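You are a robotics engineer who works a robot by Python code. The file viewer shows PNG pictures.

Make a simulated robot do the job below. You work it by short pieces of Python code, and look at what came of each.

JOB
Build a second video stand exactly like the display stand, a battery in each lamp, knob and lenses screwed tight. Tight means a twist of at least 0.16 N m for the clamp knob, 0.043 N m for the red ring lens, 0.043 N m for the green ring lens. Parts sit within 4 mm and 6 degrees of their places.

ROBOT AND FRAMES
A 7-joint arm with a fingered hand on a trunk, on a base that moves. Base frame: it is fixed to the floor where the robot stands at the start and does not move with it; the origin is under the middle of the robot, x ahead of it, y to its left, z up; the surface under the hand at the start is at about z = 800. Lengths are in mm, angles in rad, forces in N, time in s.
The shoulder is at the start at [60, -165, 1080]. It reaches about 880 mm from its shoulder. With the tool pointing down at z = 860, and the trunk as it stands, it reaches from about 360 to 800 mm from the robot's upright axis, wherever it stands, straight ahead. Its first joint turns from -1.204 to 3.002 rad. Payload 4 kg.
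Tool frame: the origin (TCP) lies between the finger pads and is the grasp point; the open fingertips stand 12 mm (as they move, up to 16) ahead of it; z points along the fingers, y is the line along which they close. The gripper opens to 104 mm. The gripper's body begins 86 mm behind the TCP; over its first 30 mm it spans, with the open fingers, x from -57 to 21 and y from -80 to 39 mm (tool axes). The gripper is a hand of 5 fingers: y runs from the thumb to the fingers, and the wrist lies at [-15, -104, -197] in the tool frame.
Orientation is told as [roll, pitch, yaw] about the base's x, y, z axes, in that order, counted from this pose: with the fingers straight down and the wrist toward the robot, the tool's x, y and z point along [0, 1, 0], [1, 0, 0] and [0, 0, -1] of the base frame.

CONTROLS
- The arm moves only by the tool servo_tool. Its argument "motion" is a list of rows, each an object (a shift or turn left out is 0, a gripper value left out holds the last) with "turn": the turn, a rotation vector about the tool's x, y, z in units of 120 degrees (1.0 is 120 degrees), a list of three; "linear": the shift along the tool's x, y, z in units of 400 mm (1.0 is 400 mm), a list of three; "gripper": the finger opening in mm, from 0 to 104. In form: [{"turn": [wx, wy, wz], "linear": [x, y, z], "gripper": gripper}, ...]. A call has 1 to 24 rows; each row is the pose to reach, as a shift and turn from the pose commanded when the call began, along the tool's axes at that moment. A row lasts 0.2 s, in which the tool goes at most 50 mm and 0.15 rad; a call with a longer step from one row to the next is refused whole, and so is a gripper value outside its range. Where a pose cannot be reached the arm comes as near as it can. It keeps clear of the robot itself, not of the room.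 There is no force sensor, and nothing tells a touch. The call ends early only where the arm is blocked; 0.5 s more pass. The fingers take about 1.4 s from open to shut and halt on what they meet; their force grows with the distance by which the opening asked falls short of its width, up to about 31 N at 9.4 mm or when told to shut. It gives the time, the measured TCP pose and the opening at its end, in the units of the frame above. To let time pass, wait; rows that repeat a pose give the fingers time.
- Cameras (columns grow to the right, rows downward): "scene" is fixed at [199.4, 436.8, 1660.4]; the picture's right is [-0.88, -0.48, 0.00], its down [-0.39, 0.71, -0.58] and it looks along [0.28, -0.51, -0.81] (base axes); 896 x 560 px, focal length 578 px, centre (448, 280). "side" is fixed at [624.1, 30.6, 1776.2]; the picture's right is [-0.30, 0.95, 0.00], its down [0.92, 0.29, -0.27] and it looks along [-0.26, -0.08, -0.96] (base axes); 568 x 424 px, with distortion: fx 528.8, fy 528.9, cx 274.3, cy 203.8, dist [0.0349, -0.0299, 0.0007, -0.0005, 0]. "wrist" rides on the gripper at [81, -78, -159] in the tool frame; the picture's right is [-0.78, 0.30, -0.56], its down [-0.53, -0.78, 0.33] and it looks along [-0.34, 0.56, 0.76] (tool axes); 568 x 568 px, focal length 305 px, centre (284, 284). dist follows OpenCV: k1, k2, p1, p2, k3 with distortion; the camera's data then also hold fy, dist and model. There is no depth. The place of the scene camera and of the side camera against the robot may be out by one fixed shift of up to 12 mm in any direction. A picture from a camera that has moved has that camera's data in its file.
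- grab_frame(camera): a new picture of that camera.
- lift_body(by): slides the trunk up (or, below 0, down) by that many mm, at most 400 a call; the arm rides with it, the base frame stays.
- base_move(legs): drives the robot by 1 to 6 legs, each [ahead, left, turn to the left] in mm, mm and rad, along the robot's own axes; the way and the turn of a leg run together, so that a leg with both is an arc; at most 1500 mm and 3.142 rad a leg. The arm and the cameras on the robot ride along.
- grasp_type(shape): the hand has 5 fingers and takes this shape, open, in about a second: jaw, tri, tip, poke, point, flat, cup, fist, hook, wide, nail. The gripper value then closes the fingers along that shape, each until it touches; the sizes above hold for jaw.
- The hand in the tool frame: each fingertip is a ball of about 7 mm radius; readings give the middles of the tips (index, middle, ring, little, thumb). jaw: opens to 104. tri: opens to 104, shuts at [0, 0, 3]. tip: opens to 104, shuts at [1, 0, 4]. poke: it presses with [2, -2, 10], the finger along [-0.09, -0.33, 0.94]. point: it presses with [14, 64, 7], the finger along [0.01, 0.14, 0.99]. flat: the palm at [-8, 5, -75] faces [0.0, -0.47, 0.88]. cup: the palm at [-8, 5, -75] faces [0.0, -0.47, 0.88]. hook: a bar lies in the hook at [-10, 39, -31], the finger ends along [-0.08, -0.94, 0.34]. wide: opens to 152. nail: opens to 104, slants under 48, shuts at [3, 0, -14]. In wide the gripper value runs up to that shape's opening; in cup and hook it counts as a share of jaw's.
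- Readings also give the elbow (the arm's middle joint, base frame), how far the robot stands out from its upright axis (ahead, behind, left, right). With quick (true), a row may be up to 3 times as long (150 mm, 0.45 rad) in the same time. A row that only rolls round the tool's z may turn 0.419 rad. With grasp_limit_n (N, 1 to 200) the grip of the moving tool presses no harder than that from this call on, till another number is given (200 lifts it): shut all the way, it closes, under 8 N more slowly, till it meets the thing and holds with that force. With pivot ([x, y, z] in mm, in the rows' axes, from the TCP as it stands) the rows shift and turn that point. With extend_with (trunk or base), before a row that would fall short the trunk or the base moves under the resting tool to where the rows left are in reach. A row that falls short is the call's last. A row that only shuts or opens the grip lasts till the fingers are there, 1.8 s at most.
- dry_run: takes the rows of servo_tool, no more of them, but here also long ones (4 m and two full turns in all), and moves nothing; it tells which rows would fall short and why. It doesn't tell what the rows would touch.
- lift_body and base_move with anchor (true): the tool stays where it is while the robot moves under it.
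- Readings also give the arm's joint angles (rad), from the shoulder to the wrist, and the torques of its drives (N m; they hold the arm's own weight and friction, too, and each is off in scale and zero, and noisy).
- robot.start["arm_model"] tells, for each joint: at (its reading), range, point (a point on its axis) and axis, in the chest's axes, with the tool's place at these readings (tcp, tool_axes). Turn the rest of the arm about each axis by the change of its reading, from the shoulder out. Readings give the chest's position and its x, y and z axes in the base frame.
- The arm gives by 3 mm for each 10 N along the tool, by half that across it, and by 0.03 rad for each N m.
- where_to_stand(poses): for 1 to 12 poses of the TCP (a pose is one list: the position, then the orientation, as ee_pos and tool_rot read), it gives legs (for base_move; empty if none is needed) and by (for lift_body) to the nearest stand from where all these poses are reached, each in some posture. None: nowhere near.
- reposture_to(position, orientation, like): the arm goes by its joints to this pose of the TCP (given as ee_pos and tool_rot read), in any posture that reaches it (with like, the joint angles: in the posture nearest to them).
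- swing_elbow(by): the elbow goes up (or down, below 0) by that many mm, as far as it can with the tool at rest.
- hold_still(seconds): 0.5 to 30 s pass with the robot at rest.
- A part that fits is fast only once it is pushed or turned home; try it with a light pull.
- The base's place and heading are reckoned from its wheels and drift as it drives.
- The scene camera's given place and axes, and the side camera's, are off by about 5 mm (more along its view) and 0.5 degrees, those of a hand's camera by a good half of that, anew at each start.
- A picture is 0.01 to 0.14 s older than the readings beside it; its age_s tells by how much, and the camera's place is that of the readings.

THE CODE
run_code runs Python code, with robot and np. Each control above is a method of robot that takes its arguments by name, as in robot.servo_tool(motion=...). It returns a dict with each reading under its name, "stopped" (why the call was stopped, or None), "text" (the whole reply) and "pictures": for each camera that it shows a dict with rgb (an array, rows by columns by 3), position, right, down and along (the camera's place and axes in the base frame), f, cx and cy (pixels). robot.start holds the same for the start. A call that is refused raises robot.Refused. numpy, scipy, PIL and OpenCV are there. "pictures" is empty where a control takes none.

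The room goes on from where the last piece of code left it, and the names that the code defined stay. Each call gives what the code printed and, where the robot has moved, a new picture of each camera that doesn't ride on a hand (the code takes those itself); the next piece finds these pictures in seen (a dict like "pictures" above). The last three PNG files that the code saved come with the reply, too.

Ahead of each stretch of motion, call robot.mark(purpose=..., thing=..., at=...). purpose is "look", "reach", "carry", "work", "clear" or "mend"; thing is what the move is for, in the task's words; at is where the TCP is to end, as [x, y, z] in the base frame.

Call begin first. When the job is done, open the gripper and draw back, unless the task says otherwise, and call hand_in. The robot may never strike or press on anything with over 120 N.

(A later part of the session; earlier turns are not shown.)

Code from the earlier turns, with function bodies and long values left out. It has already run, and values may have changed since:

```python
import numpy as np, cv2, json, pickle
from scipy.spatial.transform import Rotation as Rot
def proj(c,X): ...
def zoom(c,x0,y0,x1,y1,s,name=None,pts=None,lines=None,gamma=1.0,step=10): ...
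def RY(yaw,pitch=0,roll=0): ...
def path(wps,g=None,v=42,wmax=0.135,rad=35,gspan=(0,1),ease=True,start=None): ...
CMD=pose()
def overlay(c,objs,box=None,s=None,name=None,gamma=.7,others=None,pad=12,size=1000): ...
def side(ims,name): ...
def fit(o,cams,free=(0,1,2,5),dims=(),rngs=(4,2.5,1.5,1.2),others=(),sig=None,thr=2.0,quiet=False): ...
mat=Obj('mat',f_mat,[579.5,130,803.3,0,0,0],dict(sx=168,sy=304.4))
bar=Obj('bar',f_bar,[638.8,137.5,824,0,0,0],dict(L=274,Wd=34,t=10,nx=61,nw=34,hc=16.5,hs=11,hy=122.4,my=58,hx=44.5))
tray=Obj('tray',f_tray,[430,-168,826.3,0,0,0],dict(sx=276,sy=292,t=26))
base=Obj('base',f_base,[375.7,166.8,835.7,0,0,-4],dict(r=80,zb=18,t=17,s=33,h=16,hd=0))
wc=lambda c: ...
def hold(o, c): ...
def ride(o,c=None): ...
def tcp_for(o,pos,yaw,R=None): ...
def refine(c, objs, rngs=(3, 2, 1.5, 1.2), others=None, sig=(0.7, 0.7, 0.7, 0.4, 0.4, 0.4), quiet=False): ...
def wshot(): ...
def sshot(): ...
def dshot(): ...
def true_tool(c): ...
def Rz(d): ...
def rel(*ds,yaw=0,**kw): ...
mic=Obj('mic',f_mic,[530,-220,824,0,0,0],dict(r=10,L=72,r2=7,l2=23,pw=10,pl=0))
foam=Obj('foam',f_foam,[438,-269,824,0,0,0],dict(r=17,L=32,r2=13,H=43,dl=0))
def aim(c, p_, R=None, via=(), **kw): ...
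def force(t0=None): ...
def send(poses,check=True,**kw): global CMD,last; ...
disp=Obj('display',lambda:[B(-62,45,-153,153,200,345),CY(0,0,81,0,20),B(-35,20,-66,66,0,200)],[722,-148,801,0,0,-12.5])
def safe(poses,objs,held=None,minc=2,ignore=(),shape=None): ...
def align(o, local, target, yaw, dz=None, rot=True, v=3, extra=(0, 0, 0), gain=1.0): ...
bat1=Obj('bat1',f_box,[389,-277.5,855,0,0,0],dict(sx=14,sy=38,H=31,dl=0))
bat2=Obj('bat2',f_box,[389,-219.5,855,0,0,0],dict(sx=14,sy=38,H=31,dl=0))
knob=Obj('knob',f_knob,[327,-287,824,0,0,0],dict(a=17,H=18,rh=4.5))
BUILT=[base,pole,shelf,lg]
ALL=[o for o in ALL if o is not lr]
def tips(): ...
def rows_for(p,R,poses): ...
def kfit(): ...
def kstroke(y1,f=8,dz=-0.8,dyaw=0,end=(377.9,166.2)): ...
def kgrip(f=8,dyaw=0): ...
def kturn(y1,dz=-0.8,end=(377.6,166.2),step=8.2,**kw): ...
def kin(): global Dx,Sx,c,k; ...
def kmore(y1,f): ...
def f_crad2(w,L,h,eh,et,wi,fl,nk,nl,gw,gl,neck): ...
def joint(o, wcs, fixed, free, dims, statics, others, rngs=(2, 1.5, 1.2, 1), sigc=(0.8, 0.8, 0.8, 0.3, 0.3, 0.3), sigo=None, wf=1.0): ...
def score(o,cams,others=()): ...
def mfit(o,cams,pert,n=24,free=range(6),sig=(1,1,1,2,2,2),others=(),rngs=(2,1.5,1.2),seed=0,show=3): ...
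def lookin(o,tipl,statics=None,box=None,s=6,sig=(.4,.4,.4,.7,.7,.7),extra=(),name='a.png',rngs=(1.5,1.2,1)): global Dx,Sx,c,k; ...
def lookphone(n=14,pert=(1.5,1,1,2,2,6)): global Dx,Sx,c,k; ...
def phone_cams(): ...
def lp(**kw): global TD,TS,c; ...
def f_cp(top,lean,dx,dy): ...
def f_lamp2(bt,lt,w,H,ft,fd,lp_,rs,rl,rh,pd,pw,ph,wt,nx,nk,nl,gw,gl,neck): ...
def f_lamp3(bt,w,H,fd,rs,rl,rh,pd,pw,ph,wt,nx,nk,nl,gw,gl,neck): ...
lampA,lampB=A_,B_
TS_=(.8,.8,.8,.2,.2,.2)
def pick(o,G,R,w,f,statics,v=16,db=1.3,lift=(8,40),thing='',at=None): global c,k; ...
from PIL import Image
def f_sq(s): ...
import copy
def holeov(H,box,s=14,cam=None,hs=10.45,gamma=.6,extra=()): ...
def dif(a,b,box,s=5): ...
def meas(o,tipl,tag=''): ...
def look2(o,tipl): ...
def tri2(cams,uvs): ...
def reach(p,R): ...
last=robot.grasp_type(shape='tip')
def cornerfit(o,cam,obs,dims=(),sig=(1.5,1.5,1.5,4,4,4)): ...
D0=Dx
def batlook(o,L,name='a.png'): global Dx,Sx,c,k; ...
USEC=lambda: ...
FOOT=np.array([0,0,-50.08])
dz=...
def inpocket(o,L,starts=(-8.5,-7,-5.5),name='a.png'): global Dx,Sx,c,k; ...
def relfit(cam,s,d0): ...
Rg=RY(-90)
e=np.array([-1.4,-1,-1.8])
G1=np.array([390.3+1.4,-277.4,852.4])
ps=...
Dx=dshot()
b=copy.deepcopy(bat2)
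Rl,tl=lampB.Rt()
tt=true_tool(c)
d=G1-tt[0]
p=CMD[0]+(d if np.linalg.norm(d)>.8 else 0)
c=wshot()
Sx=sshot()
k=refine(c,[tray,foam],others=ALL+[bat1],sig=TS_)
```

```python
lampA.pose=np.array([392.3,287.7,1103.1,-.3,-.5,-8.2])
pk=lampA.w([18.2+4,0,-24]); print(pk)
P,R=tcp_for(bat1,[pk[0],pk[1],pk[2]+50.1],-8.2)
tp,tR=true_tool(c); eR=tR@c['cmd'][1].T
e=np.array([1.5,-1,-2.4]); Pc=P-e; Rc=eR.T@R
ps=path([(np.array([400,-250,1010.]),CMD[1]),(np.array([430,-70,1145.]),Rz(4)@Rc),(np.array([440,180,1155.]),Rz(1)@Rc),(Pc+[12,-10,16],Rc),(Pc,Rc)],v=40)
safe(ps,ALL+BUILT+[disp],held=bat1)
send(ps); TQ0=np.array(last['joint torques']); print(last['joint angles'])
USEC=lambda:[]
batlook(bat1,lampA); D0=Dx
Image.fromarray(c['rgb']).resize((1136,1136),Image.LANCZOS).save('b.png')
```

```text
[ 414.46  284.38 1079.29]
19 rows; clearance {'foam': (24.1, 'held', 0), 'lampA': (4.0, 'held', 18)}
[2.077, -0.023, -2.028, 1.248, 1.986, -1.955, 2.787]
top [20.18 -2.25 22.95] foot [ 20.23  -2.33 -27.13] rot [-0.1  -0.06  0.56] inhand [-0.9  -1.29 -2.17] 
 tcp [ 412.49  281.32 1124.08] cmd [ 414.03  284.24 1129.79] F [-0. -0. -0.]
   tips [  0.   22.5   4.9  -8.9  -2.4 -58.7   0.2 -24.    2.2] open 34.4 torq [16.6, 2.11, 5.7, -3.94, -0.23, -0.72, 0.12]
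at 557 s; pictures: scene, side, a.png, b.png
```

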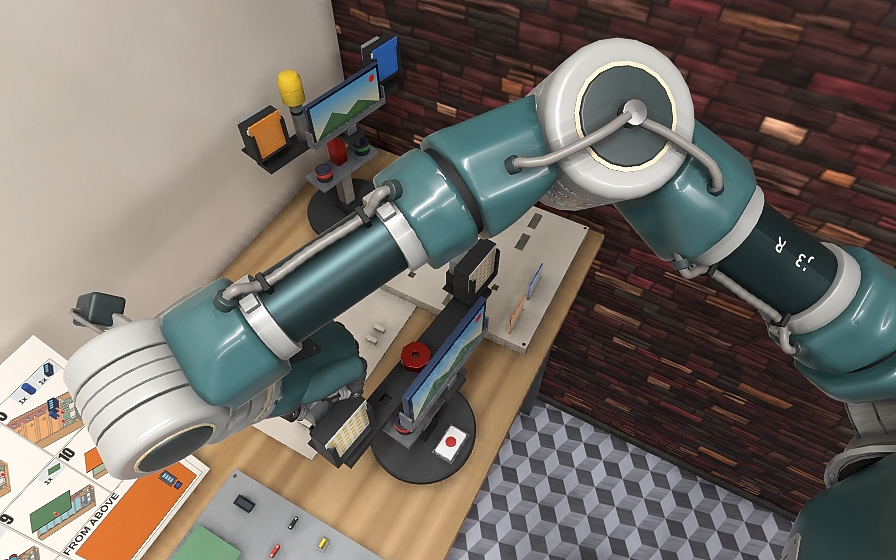

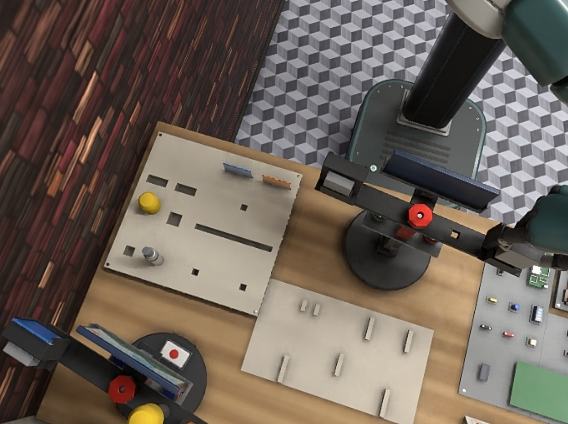

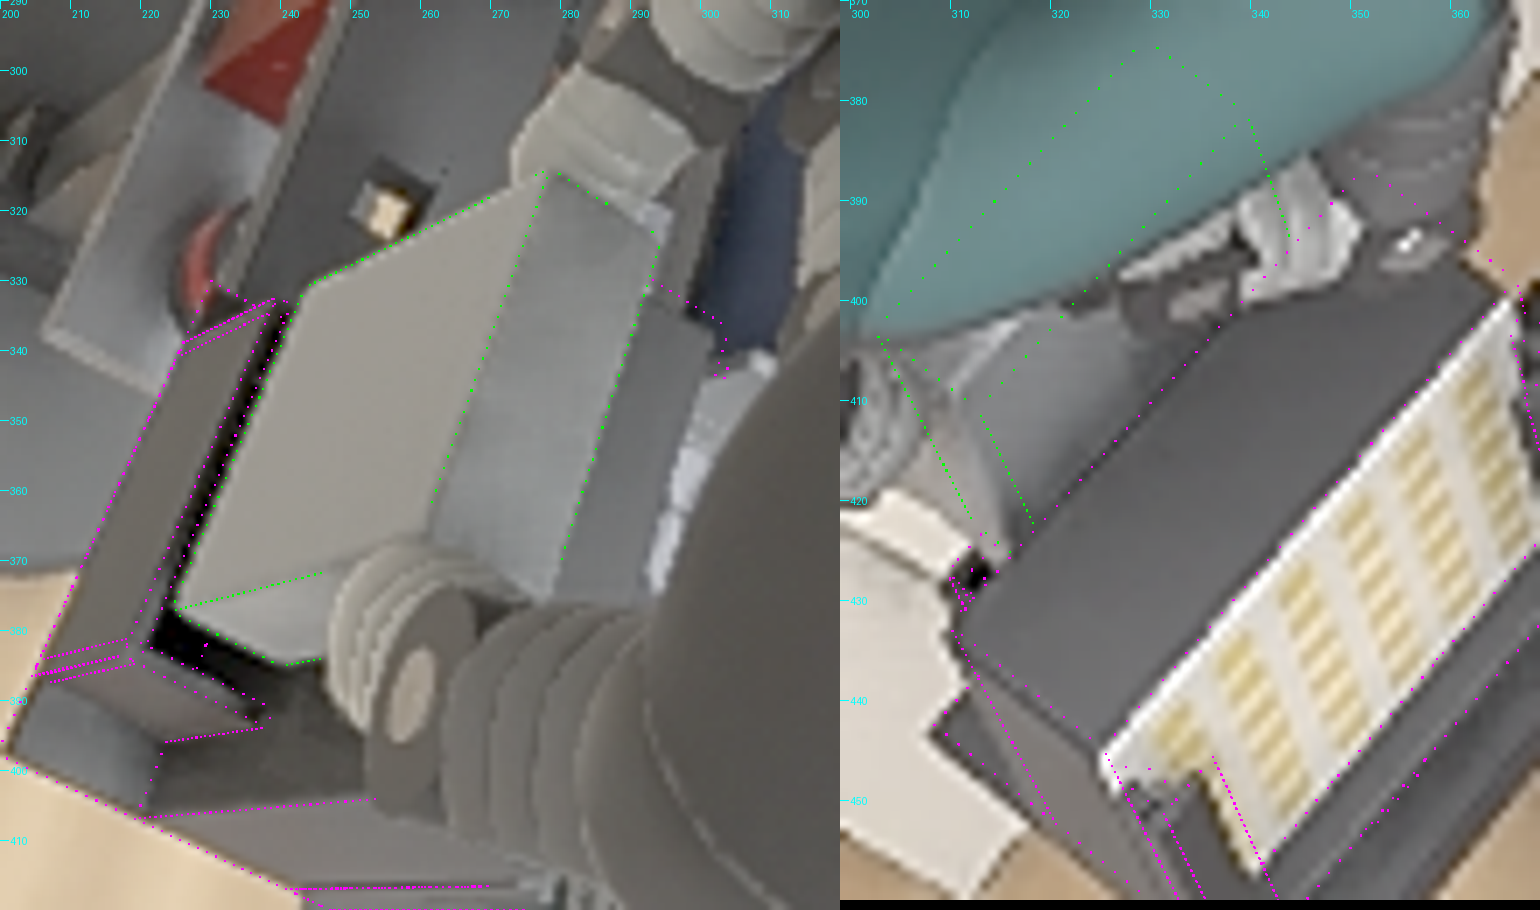

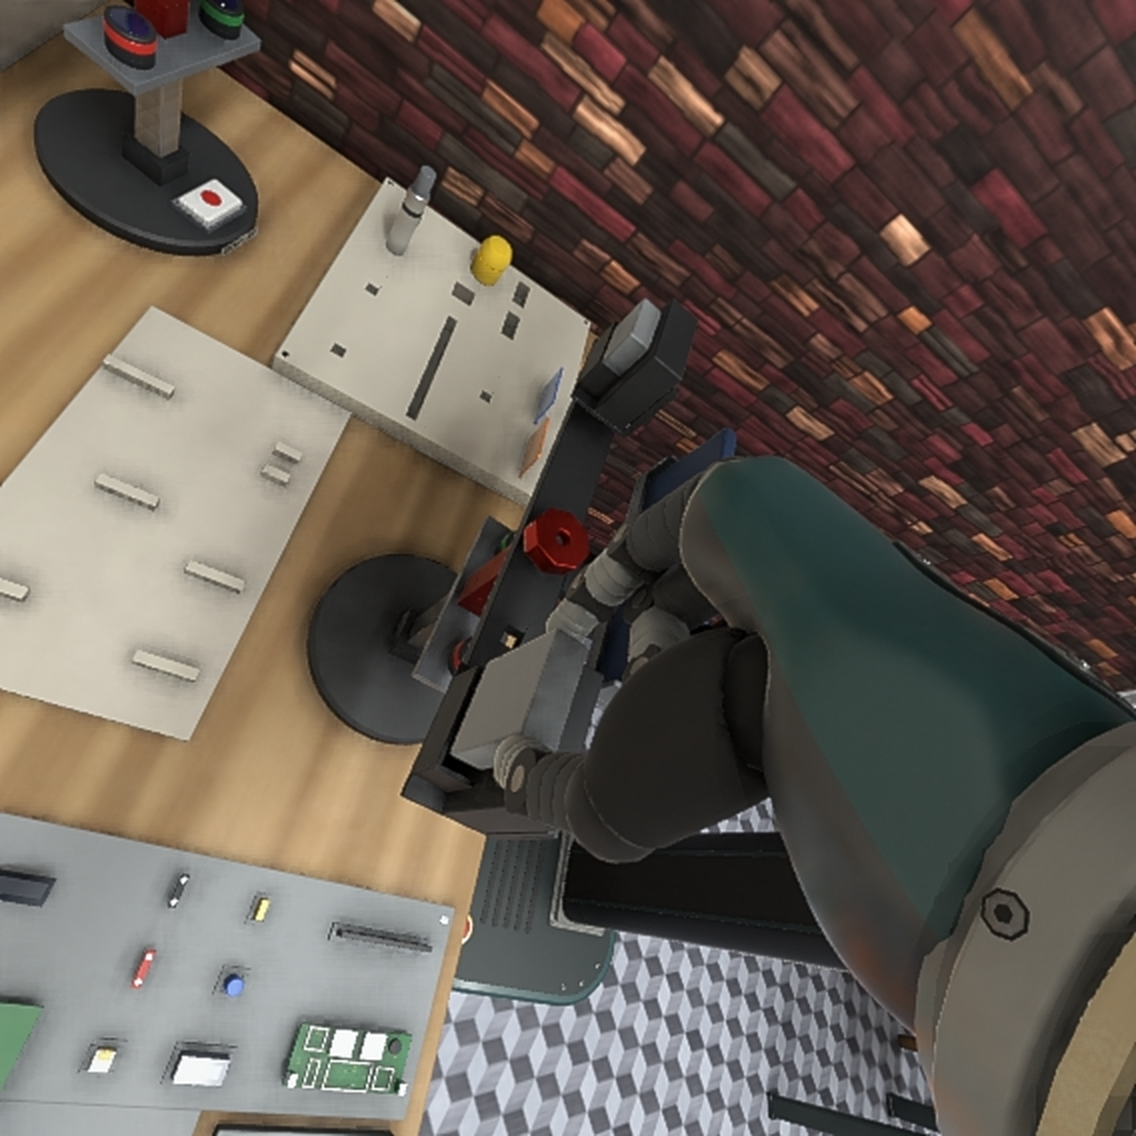

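```python
print(last['ee_pos'],c['dp']*[1,1,1,57,57,57])
Rl,tl=lampA.Rt()
for st in ([lampA],[lampA,bar,knob,base,lampB,tray,mat],[bar,knob,base,lampB,tray,mat,mic,foam]):
    c2=dict(c); c2['dp']=np.zeros(6); k2=refine(c2,st,rngs=(4,3,2,1.5,1.2,1),others=BUILT+[bat1,tray,mat],sig=(1.2,1.2,1.2,.7,.7,.7)); b=copy.deepcopy(bat1); ride(b,c2); print(true_tool(c2)[0],Rl.T@(b.w(FOOT)-tl))
side([overlay(k2,[b,lampA,bar],(190,290,320,430),7,gamma=.55),overlay(Sx,[b,lampA],(295,375,365,465),10,gamma=.6)],'a.png')
```

```text
[412.9, 282.8, 1128.9] [-1.6  -0.75 -4.69 -0.17 -0.1   0.12]
dp [-2.53 -0.97 -5.06 -0.06 -0.78  0.  ] [('lampA', 609)]
[ 411.56  281.11 1123.71] [ 19.16  -2.8  -27.66]
dp [-0.93 -0.69 -2.29  0.02 -0.14 -0.05] [('lampA', 610), ('bar', 72), ('knob', 87), ('base', 131), ('lampB', 499), ('tray', 166), ('mat', 90)]
[ 413.16  281.39 1126.48] [ 20.19  -2.32 -24.89]
dp [-0.21  1.17 -0.04  0.04  0.01  0.03] [('bar', 77), ('knob', 84), ('base', 140), ('lampB', 509), ('tray', 170), ('mat', 89), ('mic', 71), ('foam', 44)]
[ 413.88  283.24 1128.73] [ 20.53  -0.4  -22.62]
at 557 s; pictures: a.png
```

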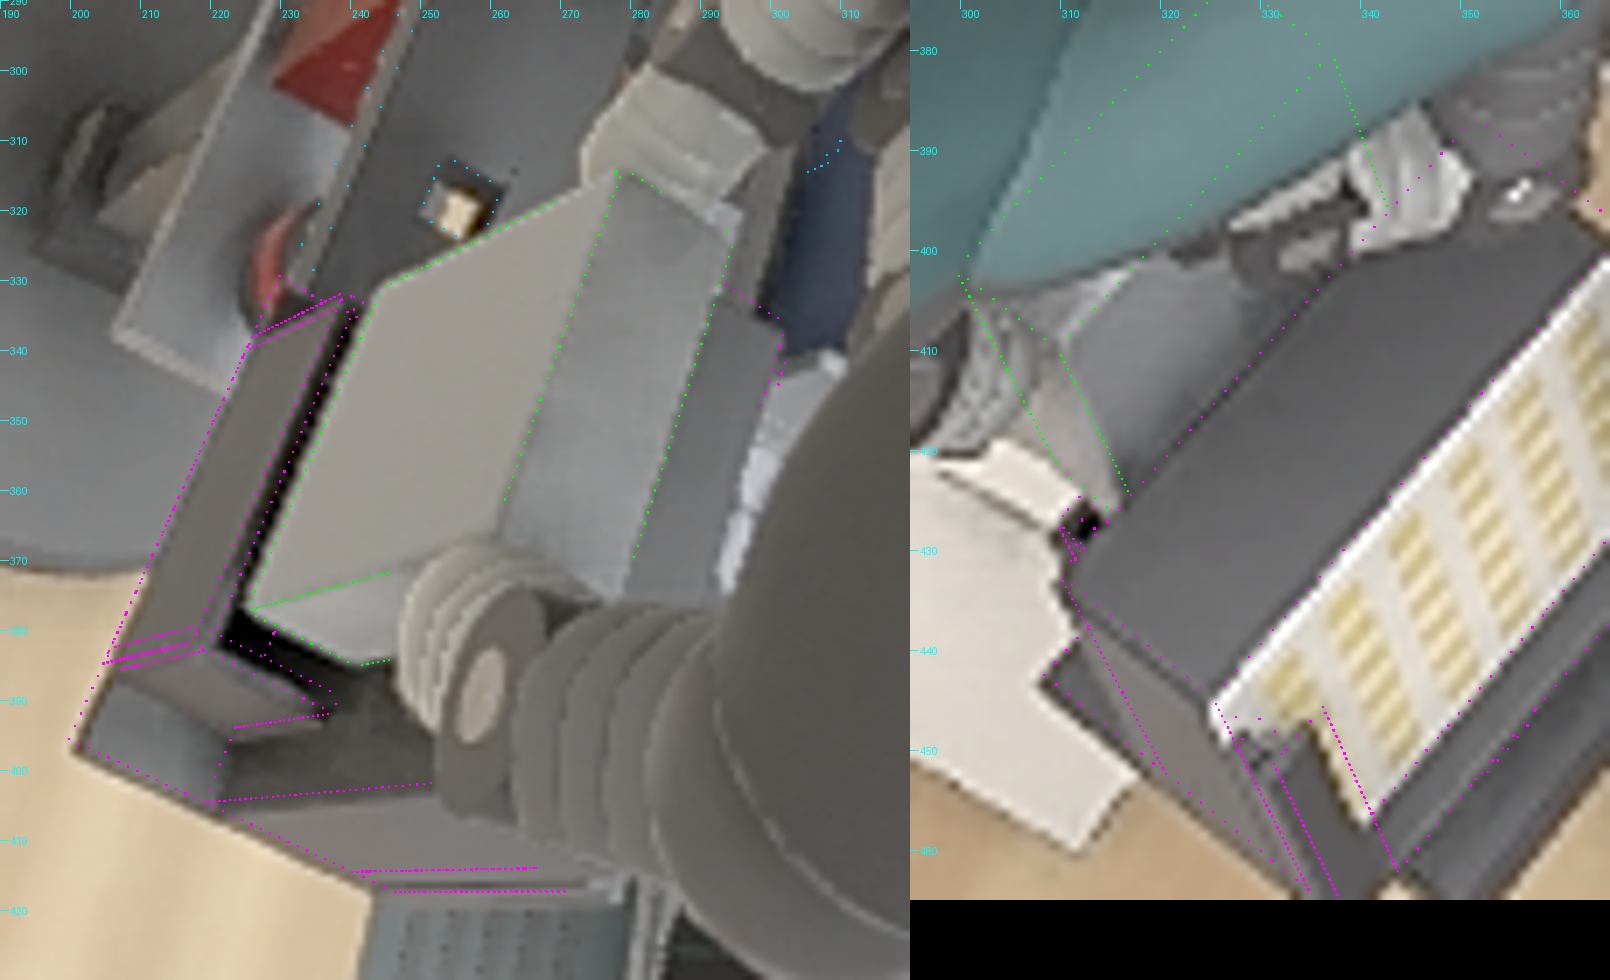

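```python
c['dp']=c2['dp']; k=wc(c); ride(bat1,c)
fit(lampA,[k],free=range(6),rngs=(2,1.5,1.2,1),sig=[.6,.6,.2,.4,.4,.4],others=BUILT+[bat1])
Rl,tl=lampA.Rt(); print('foot',Rl.T@(bat1.w(FOOT)-tl))
STA=[bar,knob,base,lampB,tray,mat,mic,foam]
def batlook(o,L,name='a.png'):
    global c,k,Sx,Dx
    c=wshot(); Sx=sshot(); Sx['cam']='scene'; Dx=dshot(); Dx['cam']='side'
    oth=BUILT+[o,tray,mat]
    ride(o,c); k=refine(c,STA,others=oth,quiet=True); ride(o,c); k=refine(c,STA+[L],rngs=(1.5,1.2,1),others=oth,quiet=True); ride(o,c)
    fit(o,[k]+USEC(),free=range(6),rngs=(2,1.5,1.2,1),sig=[.3,.3,.3,1.5,1.5,1.5],others=BUILT+[o],quiet=True)
    Rl,tl=L.Rt(); tt=true_tool(c); Ro=o.Rt()[0]
    print('dp',c['dp'][:3],'top',Rl.T@(o.pose[:3]-tl),'foot',Rl.T@(o.w([0,0,-o.dims['H']])-tl),'rot',np.degrees(Rot.from_matrix(Rl.T@Ro).as_rotvec()),'inhand',tt[1].T@(o.pose[:3]-tt[0]),'\n tcp',tt[0],'cmd',CMD[0],'F',force()); tips()
    u=np.round(np.array(proj(Sx,L.w([10,0,-15]))).ravel()).astype(int)
    side([overlay(k,[o,L],(200,290,320,420),7,gamma=.55),overlay(Sx,[o,L],(u[0]-35,u[1]-45,u[0]+35,u[1]+45),10,gamma=.6)],name)
f=Rl.T@(bat1.w(FOOT)-tl); dz=-31.3-f[2]; print(dz); assert -10<dz<-4
align(bat1,FOOT,lampA.w([18.2,0,-33]),lampA.pose[5],[dz/2,dz],v=3.5)
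batlook(bat1,lampA)
```

```text
lampA [ 390.87  287.03 1100.96   -0.03   -0.71   -7.99] {'bt': 20.24, 'w': 59.39, 'H': 58.67, 'fd': 6.17, 'rs': 2.39, 'rl': 6.93, 'rh': 50.62, 'pd': 17.61, 'pw': 42.07, 'ph': 25.83, 'wt': 1.94, 'nx': 0.0, 'nk': 16.69, 'nl': 19.72, 'gw': 9.8, 'gl': 16.7, 'neck': 1.0} sd [0.28 0.18 0.5  0.24 0.24 0.17] [('wr', 483, 0.09)]
foot [ 21.8    0.28 -20.57]
-10.727193075120272
Traceback (most recent call last):
  File "code239", line 15, in <module>
    f=Rl.T@(bat1.w(FOOT)-tl); dz=-31.3-f[2]; print(dz); assert -10<dz<-4
                                                               ^^^^^^^^^
AssertionError
at 557 s; pictures: none, as the robot has not moved
```

```python
lampA.pose=np.array([392.6,288.5,1103.2,0,-.3,-8.2])
side([zoom(c,192,318,312,425,8,gamma=.5),overlay(k,[lampA,bat1],(192,318,312,425),8,gamma=.5)],'a.png')
```

```text
at 557 s; pictures: a.png
```

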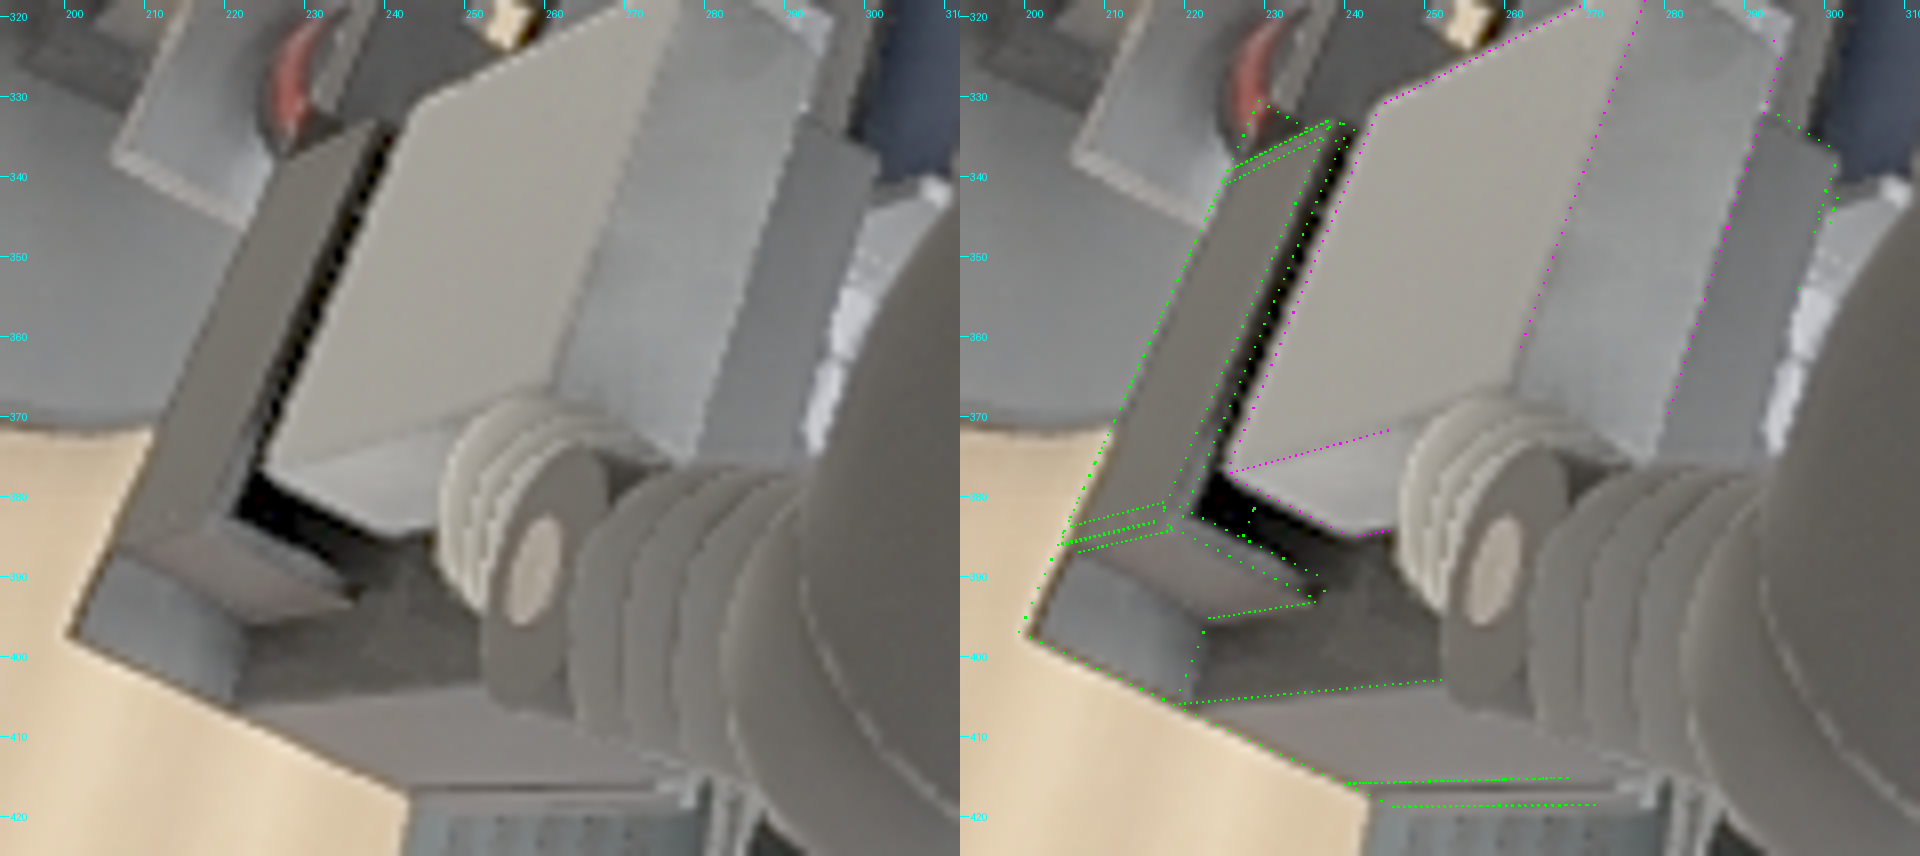

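```python
lampA.pose=np.array([392.4,288.8,1103.2,0,-.3,-8.2]); Rl,tl=lampA.Rt()
f=Rl.T@(bat1.w(FOOT)-tl); dz=-31.0-f[2]; print(f,dz); assert -10<dz<-4
align(bat1,FOOT,lampA.w([18.2,0,-33]),lampA.pose[5],[dz/2,dz],v=3.5)
batlook(bat1,lampA)
```

```text
[ 20.67  -1.62 -22.65] -8.35021536451977
correct [-2.22  1.8  -0.  ] [ 0.17 -0.08 -0.14]
 t 558.7 pos [ 412.4  285.2 1121.8] rpy [  0.74   0.29 -99.01] | meas-cmd [ 0.59 -0.85  0.37] [ 0.11  0.07 -0.15] | open 32.7 elbow [248.0, 118.2, 1384.4]
dp [ 0.51 -0.04 -1.17] top [21.38  1.85 19.74] foot [ 21.48   0.84 -30.33] rot [-1.15 -0.13 -1.09] inhand [-0.11 -1.88 -2.59] 
 tcp [ 413.57  285.73 1120.45] cmd [ 411.81  286.05 1121.43] F [-0.95  0.21  1.24]
   tips [  0.   22.5   4.9  -8.9  -2.4 -58.7   0.9 -25.4   3.5] open 32.7 torq [16.07, 2.11, 5.31, -4.18, -0.34, -0.72, 0.21]
at 559 s; pictures: scene, side, a.png
```

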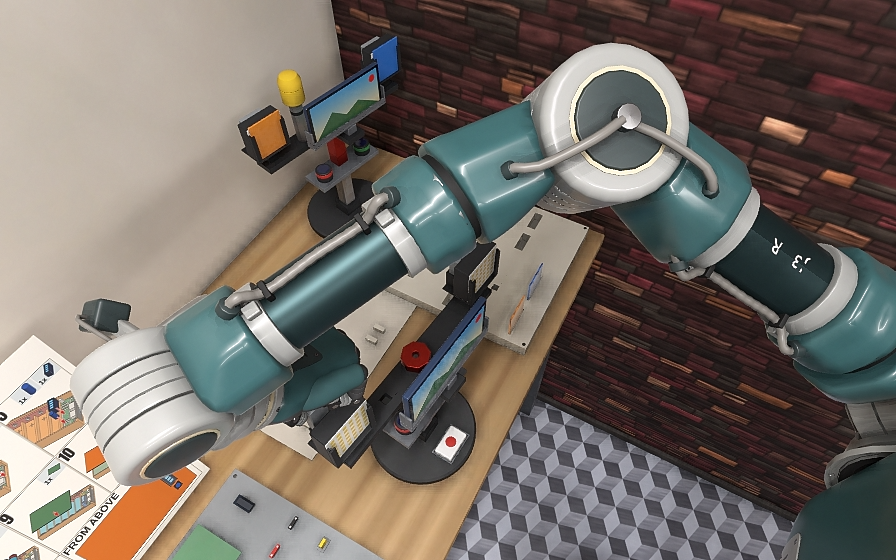

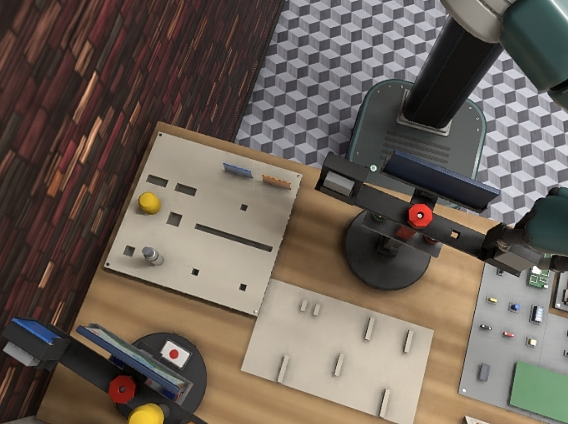

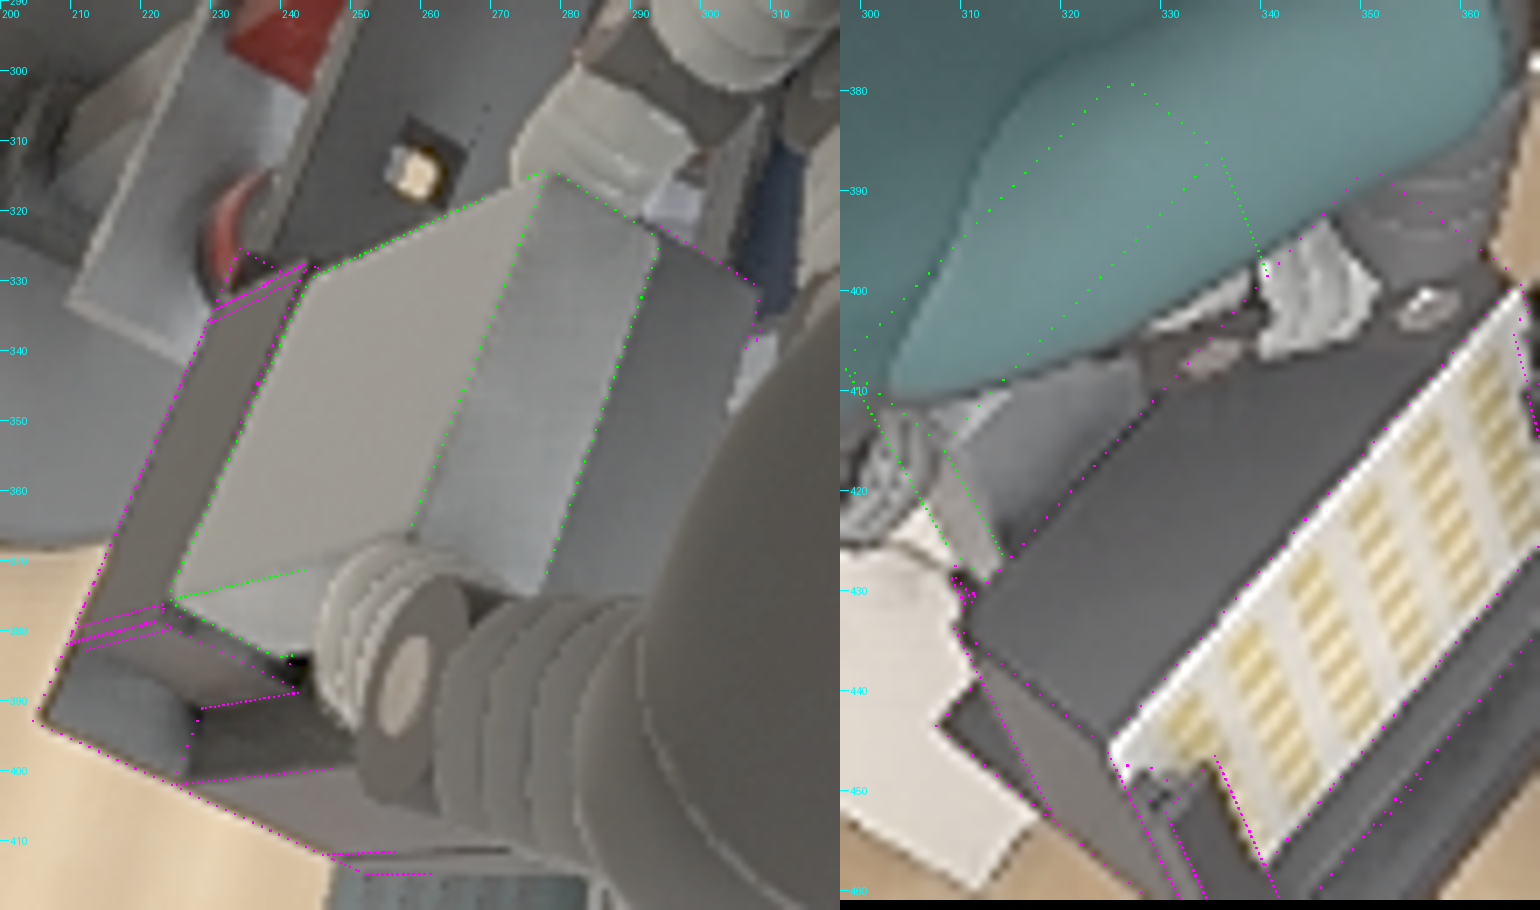

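```python
hold(bat1,c)
align(bat1,FOOT,lampA.w([18.4,0.2,-33]),lampA.pose[5],[1.2,0.8],v=2)
batlook(bat1,lampA)
```

```text
in hand bat1 [-0.11 -1.88 -2.59] [-1.52  0.36 89.79]
correct [-2.89 -1.19 -0.03] [1.2  0.26 1.09]
 t 559.5 pos [ 411.4  284.  1122.4] rpy [  0.4    1.38 -97.98] | meas-cmd [ 2.48 -0.86  0.19] [ 0.04 -0.   -0.2 ] | open 32.7 elbow [240.5, 120.0, 1393.4]
dp [-0.67  0.7  -0.87] top [19.37 -0.57 20.33] foot [ 19.53  -0.36 -29.75] rot [ 0.24 -0.18 -0.35] inhand [-0.09 -1.86 -2.63] 
 tcp [ 411.25  283.7  1120.96] cmd [ 408.92  284.86 1122.21] F [-2.14  0.26  1.14]
   tips [  0.   22.5   4.9  -8.9  -2.4 -58.7   0.9 -25.4   3.5] open 32.7 torq [16.13, 2.21, 5.1, -4.96, -0.22, -0.86, 0.09]
at 559 s; pictures: scene, side, a.png
```

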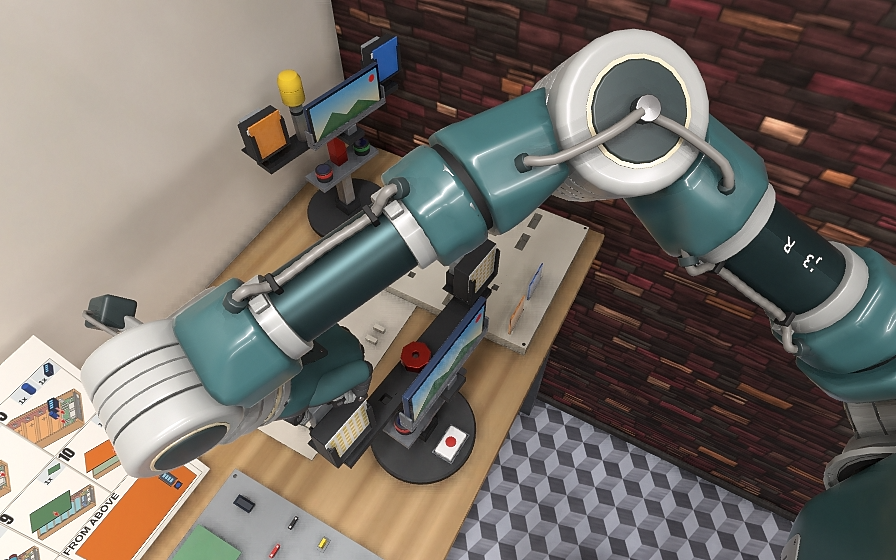

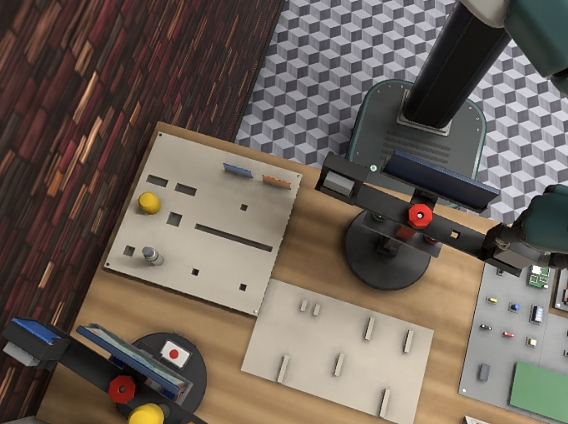

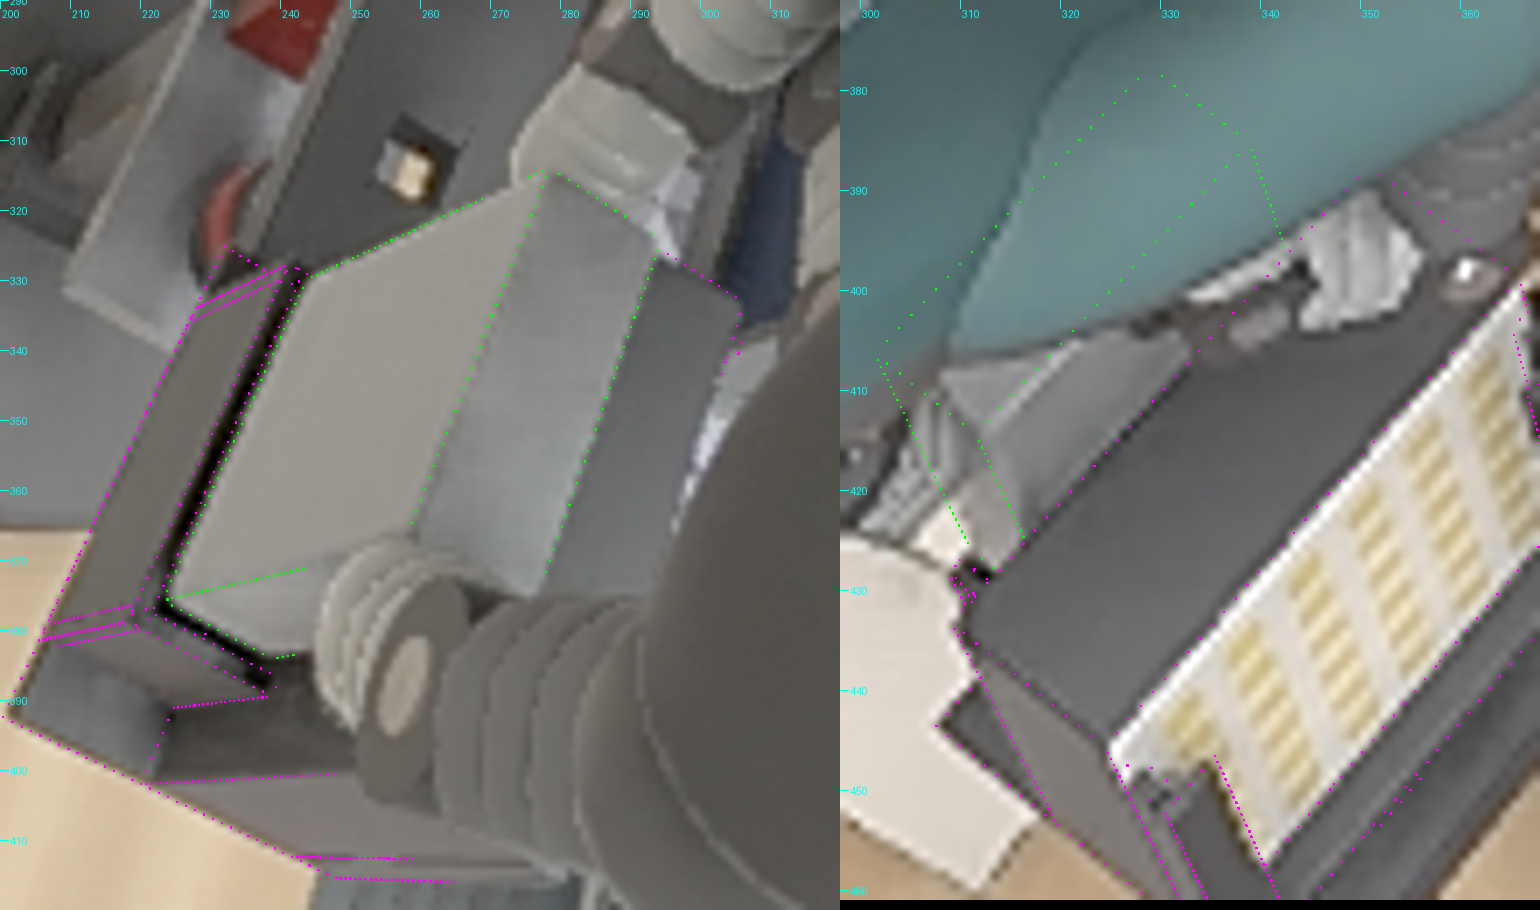

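```python
p0=CMD[0].copy()
send([(p0+np.array(d),CMD[1],0) for d in ((-1.0,.7,-1),(-1.0,.8,-2.5),(-1.0,.8,-5),(-1.0,.8,-7.5))])
batlook(bat1,lampA)
```

```text
dp [ 0.12 -0.49  0.89] top [18.59  0.05 13.8 ] foot [ 18.7    0.33 -36.28] rot [ 0.31 -0.12  0.68] inhand [-0.14 -1.96 -3.15] 
 tcp [ 410.64  284.33 1113.89] cmd [ 407.92  285.66 1114.71] F [-1.64 -0.69  1.12]
   tips [  0.   22.5   4.9  -8.9  -2.4 -58.7   0.5 -24.    2.7] open 32.8 torq [16.22, 1.48, 5.24, -4.8, -0.23, -0.85, 0.11]
at 561 s; pictures: scene, side, a.png
```

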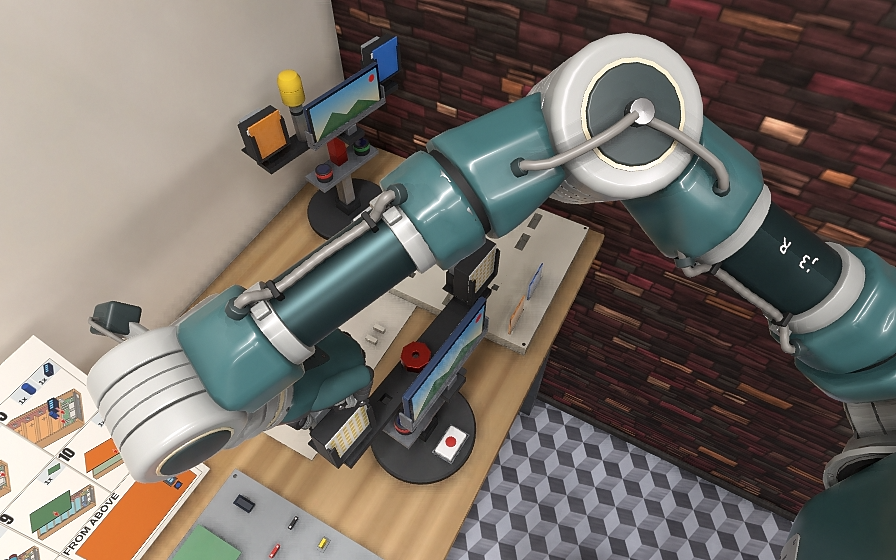

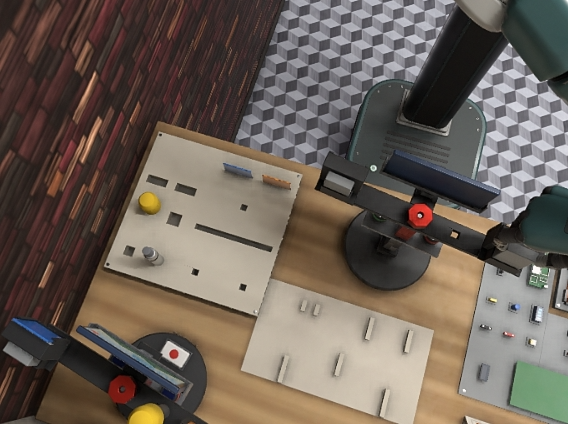

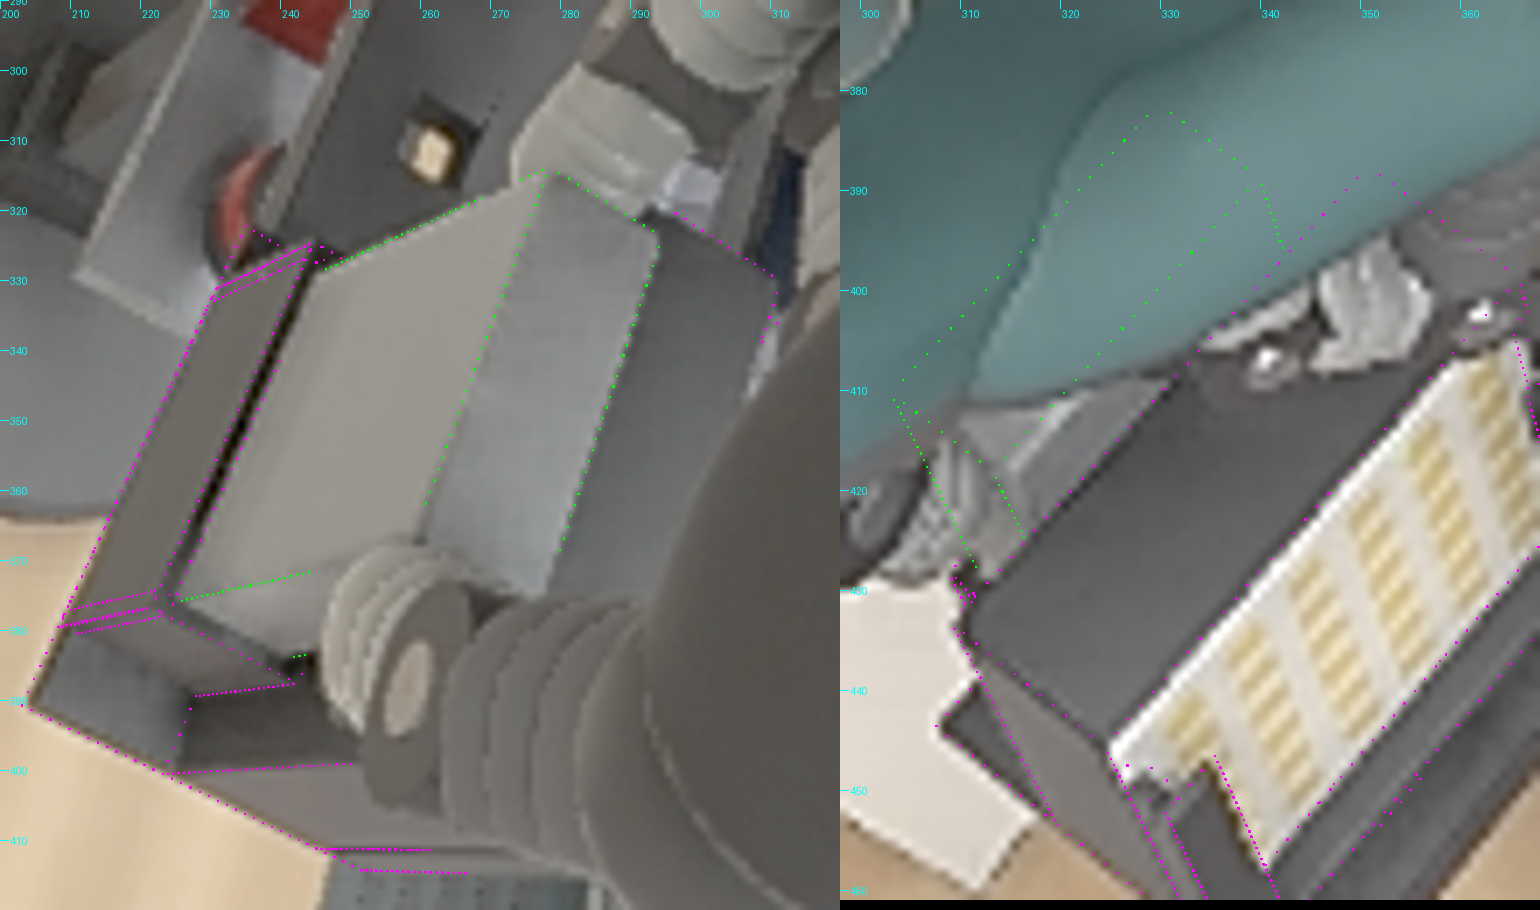

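```python
robot.mark(purpose='work',thing='battery',at=[411.0,285.0,1093.5])
rel((.7,-.1,-6),(1.0,-.2,-22.3),v=4)
batlook(bat1,lampA)
```

```text
t 562.3 pos [ 409.9  285.3 1093.7] rpy [  0.46   1.38 -98.09] | meas-cmd [ 0.98 -0.16  1.29] [ 0.03 -0.06 -0.32] | open 33.5 elbow [248.3, 119.8, 1382.1]
dp [ 0.86 -0.25  0.17] top [18.13  0.15 -6.99] foot [ 18.19   0.22 -57.07] rot [ 0.08 -0.07  0.07] inhand [-0.79 -1.65 -2.64] 
 tcp [ 410.98  284.68 1093.63] cmd [ 408.92  285.46 1092.41] F [-1.4  -0.18  5.84]
   tips [  0.   22.5   4.9  -8.9  -2.4 -58.7   0.  -24.8   2.8] open 33.5 torq [14.15, 1.11, 4.26, -3.85, -0.13, -0.43, 0.16]
at 562 s; pictures: scene, side, a.png
```

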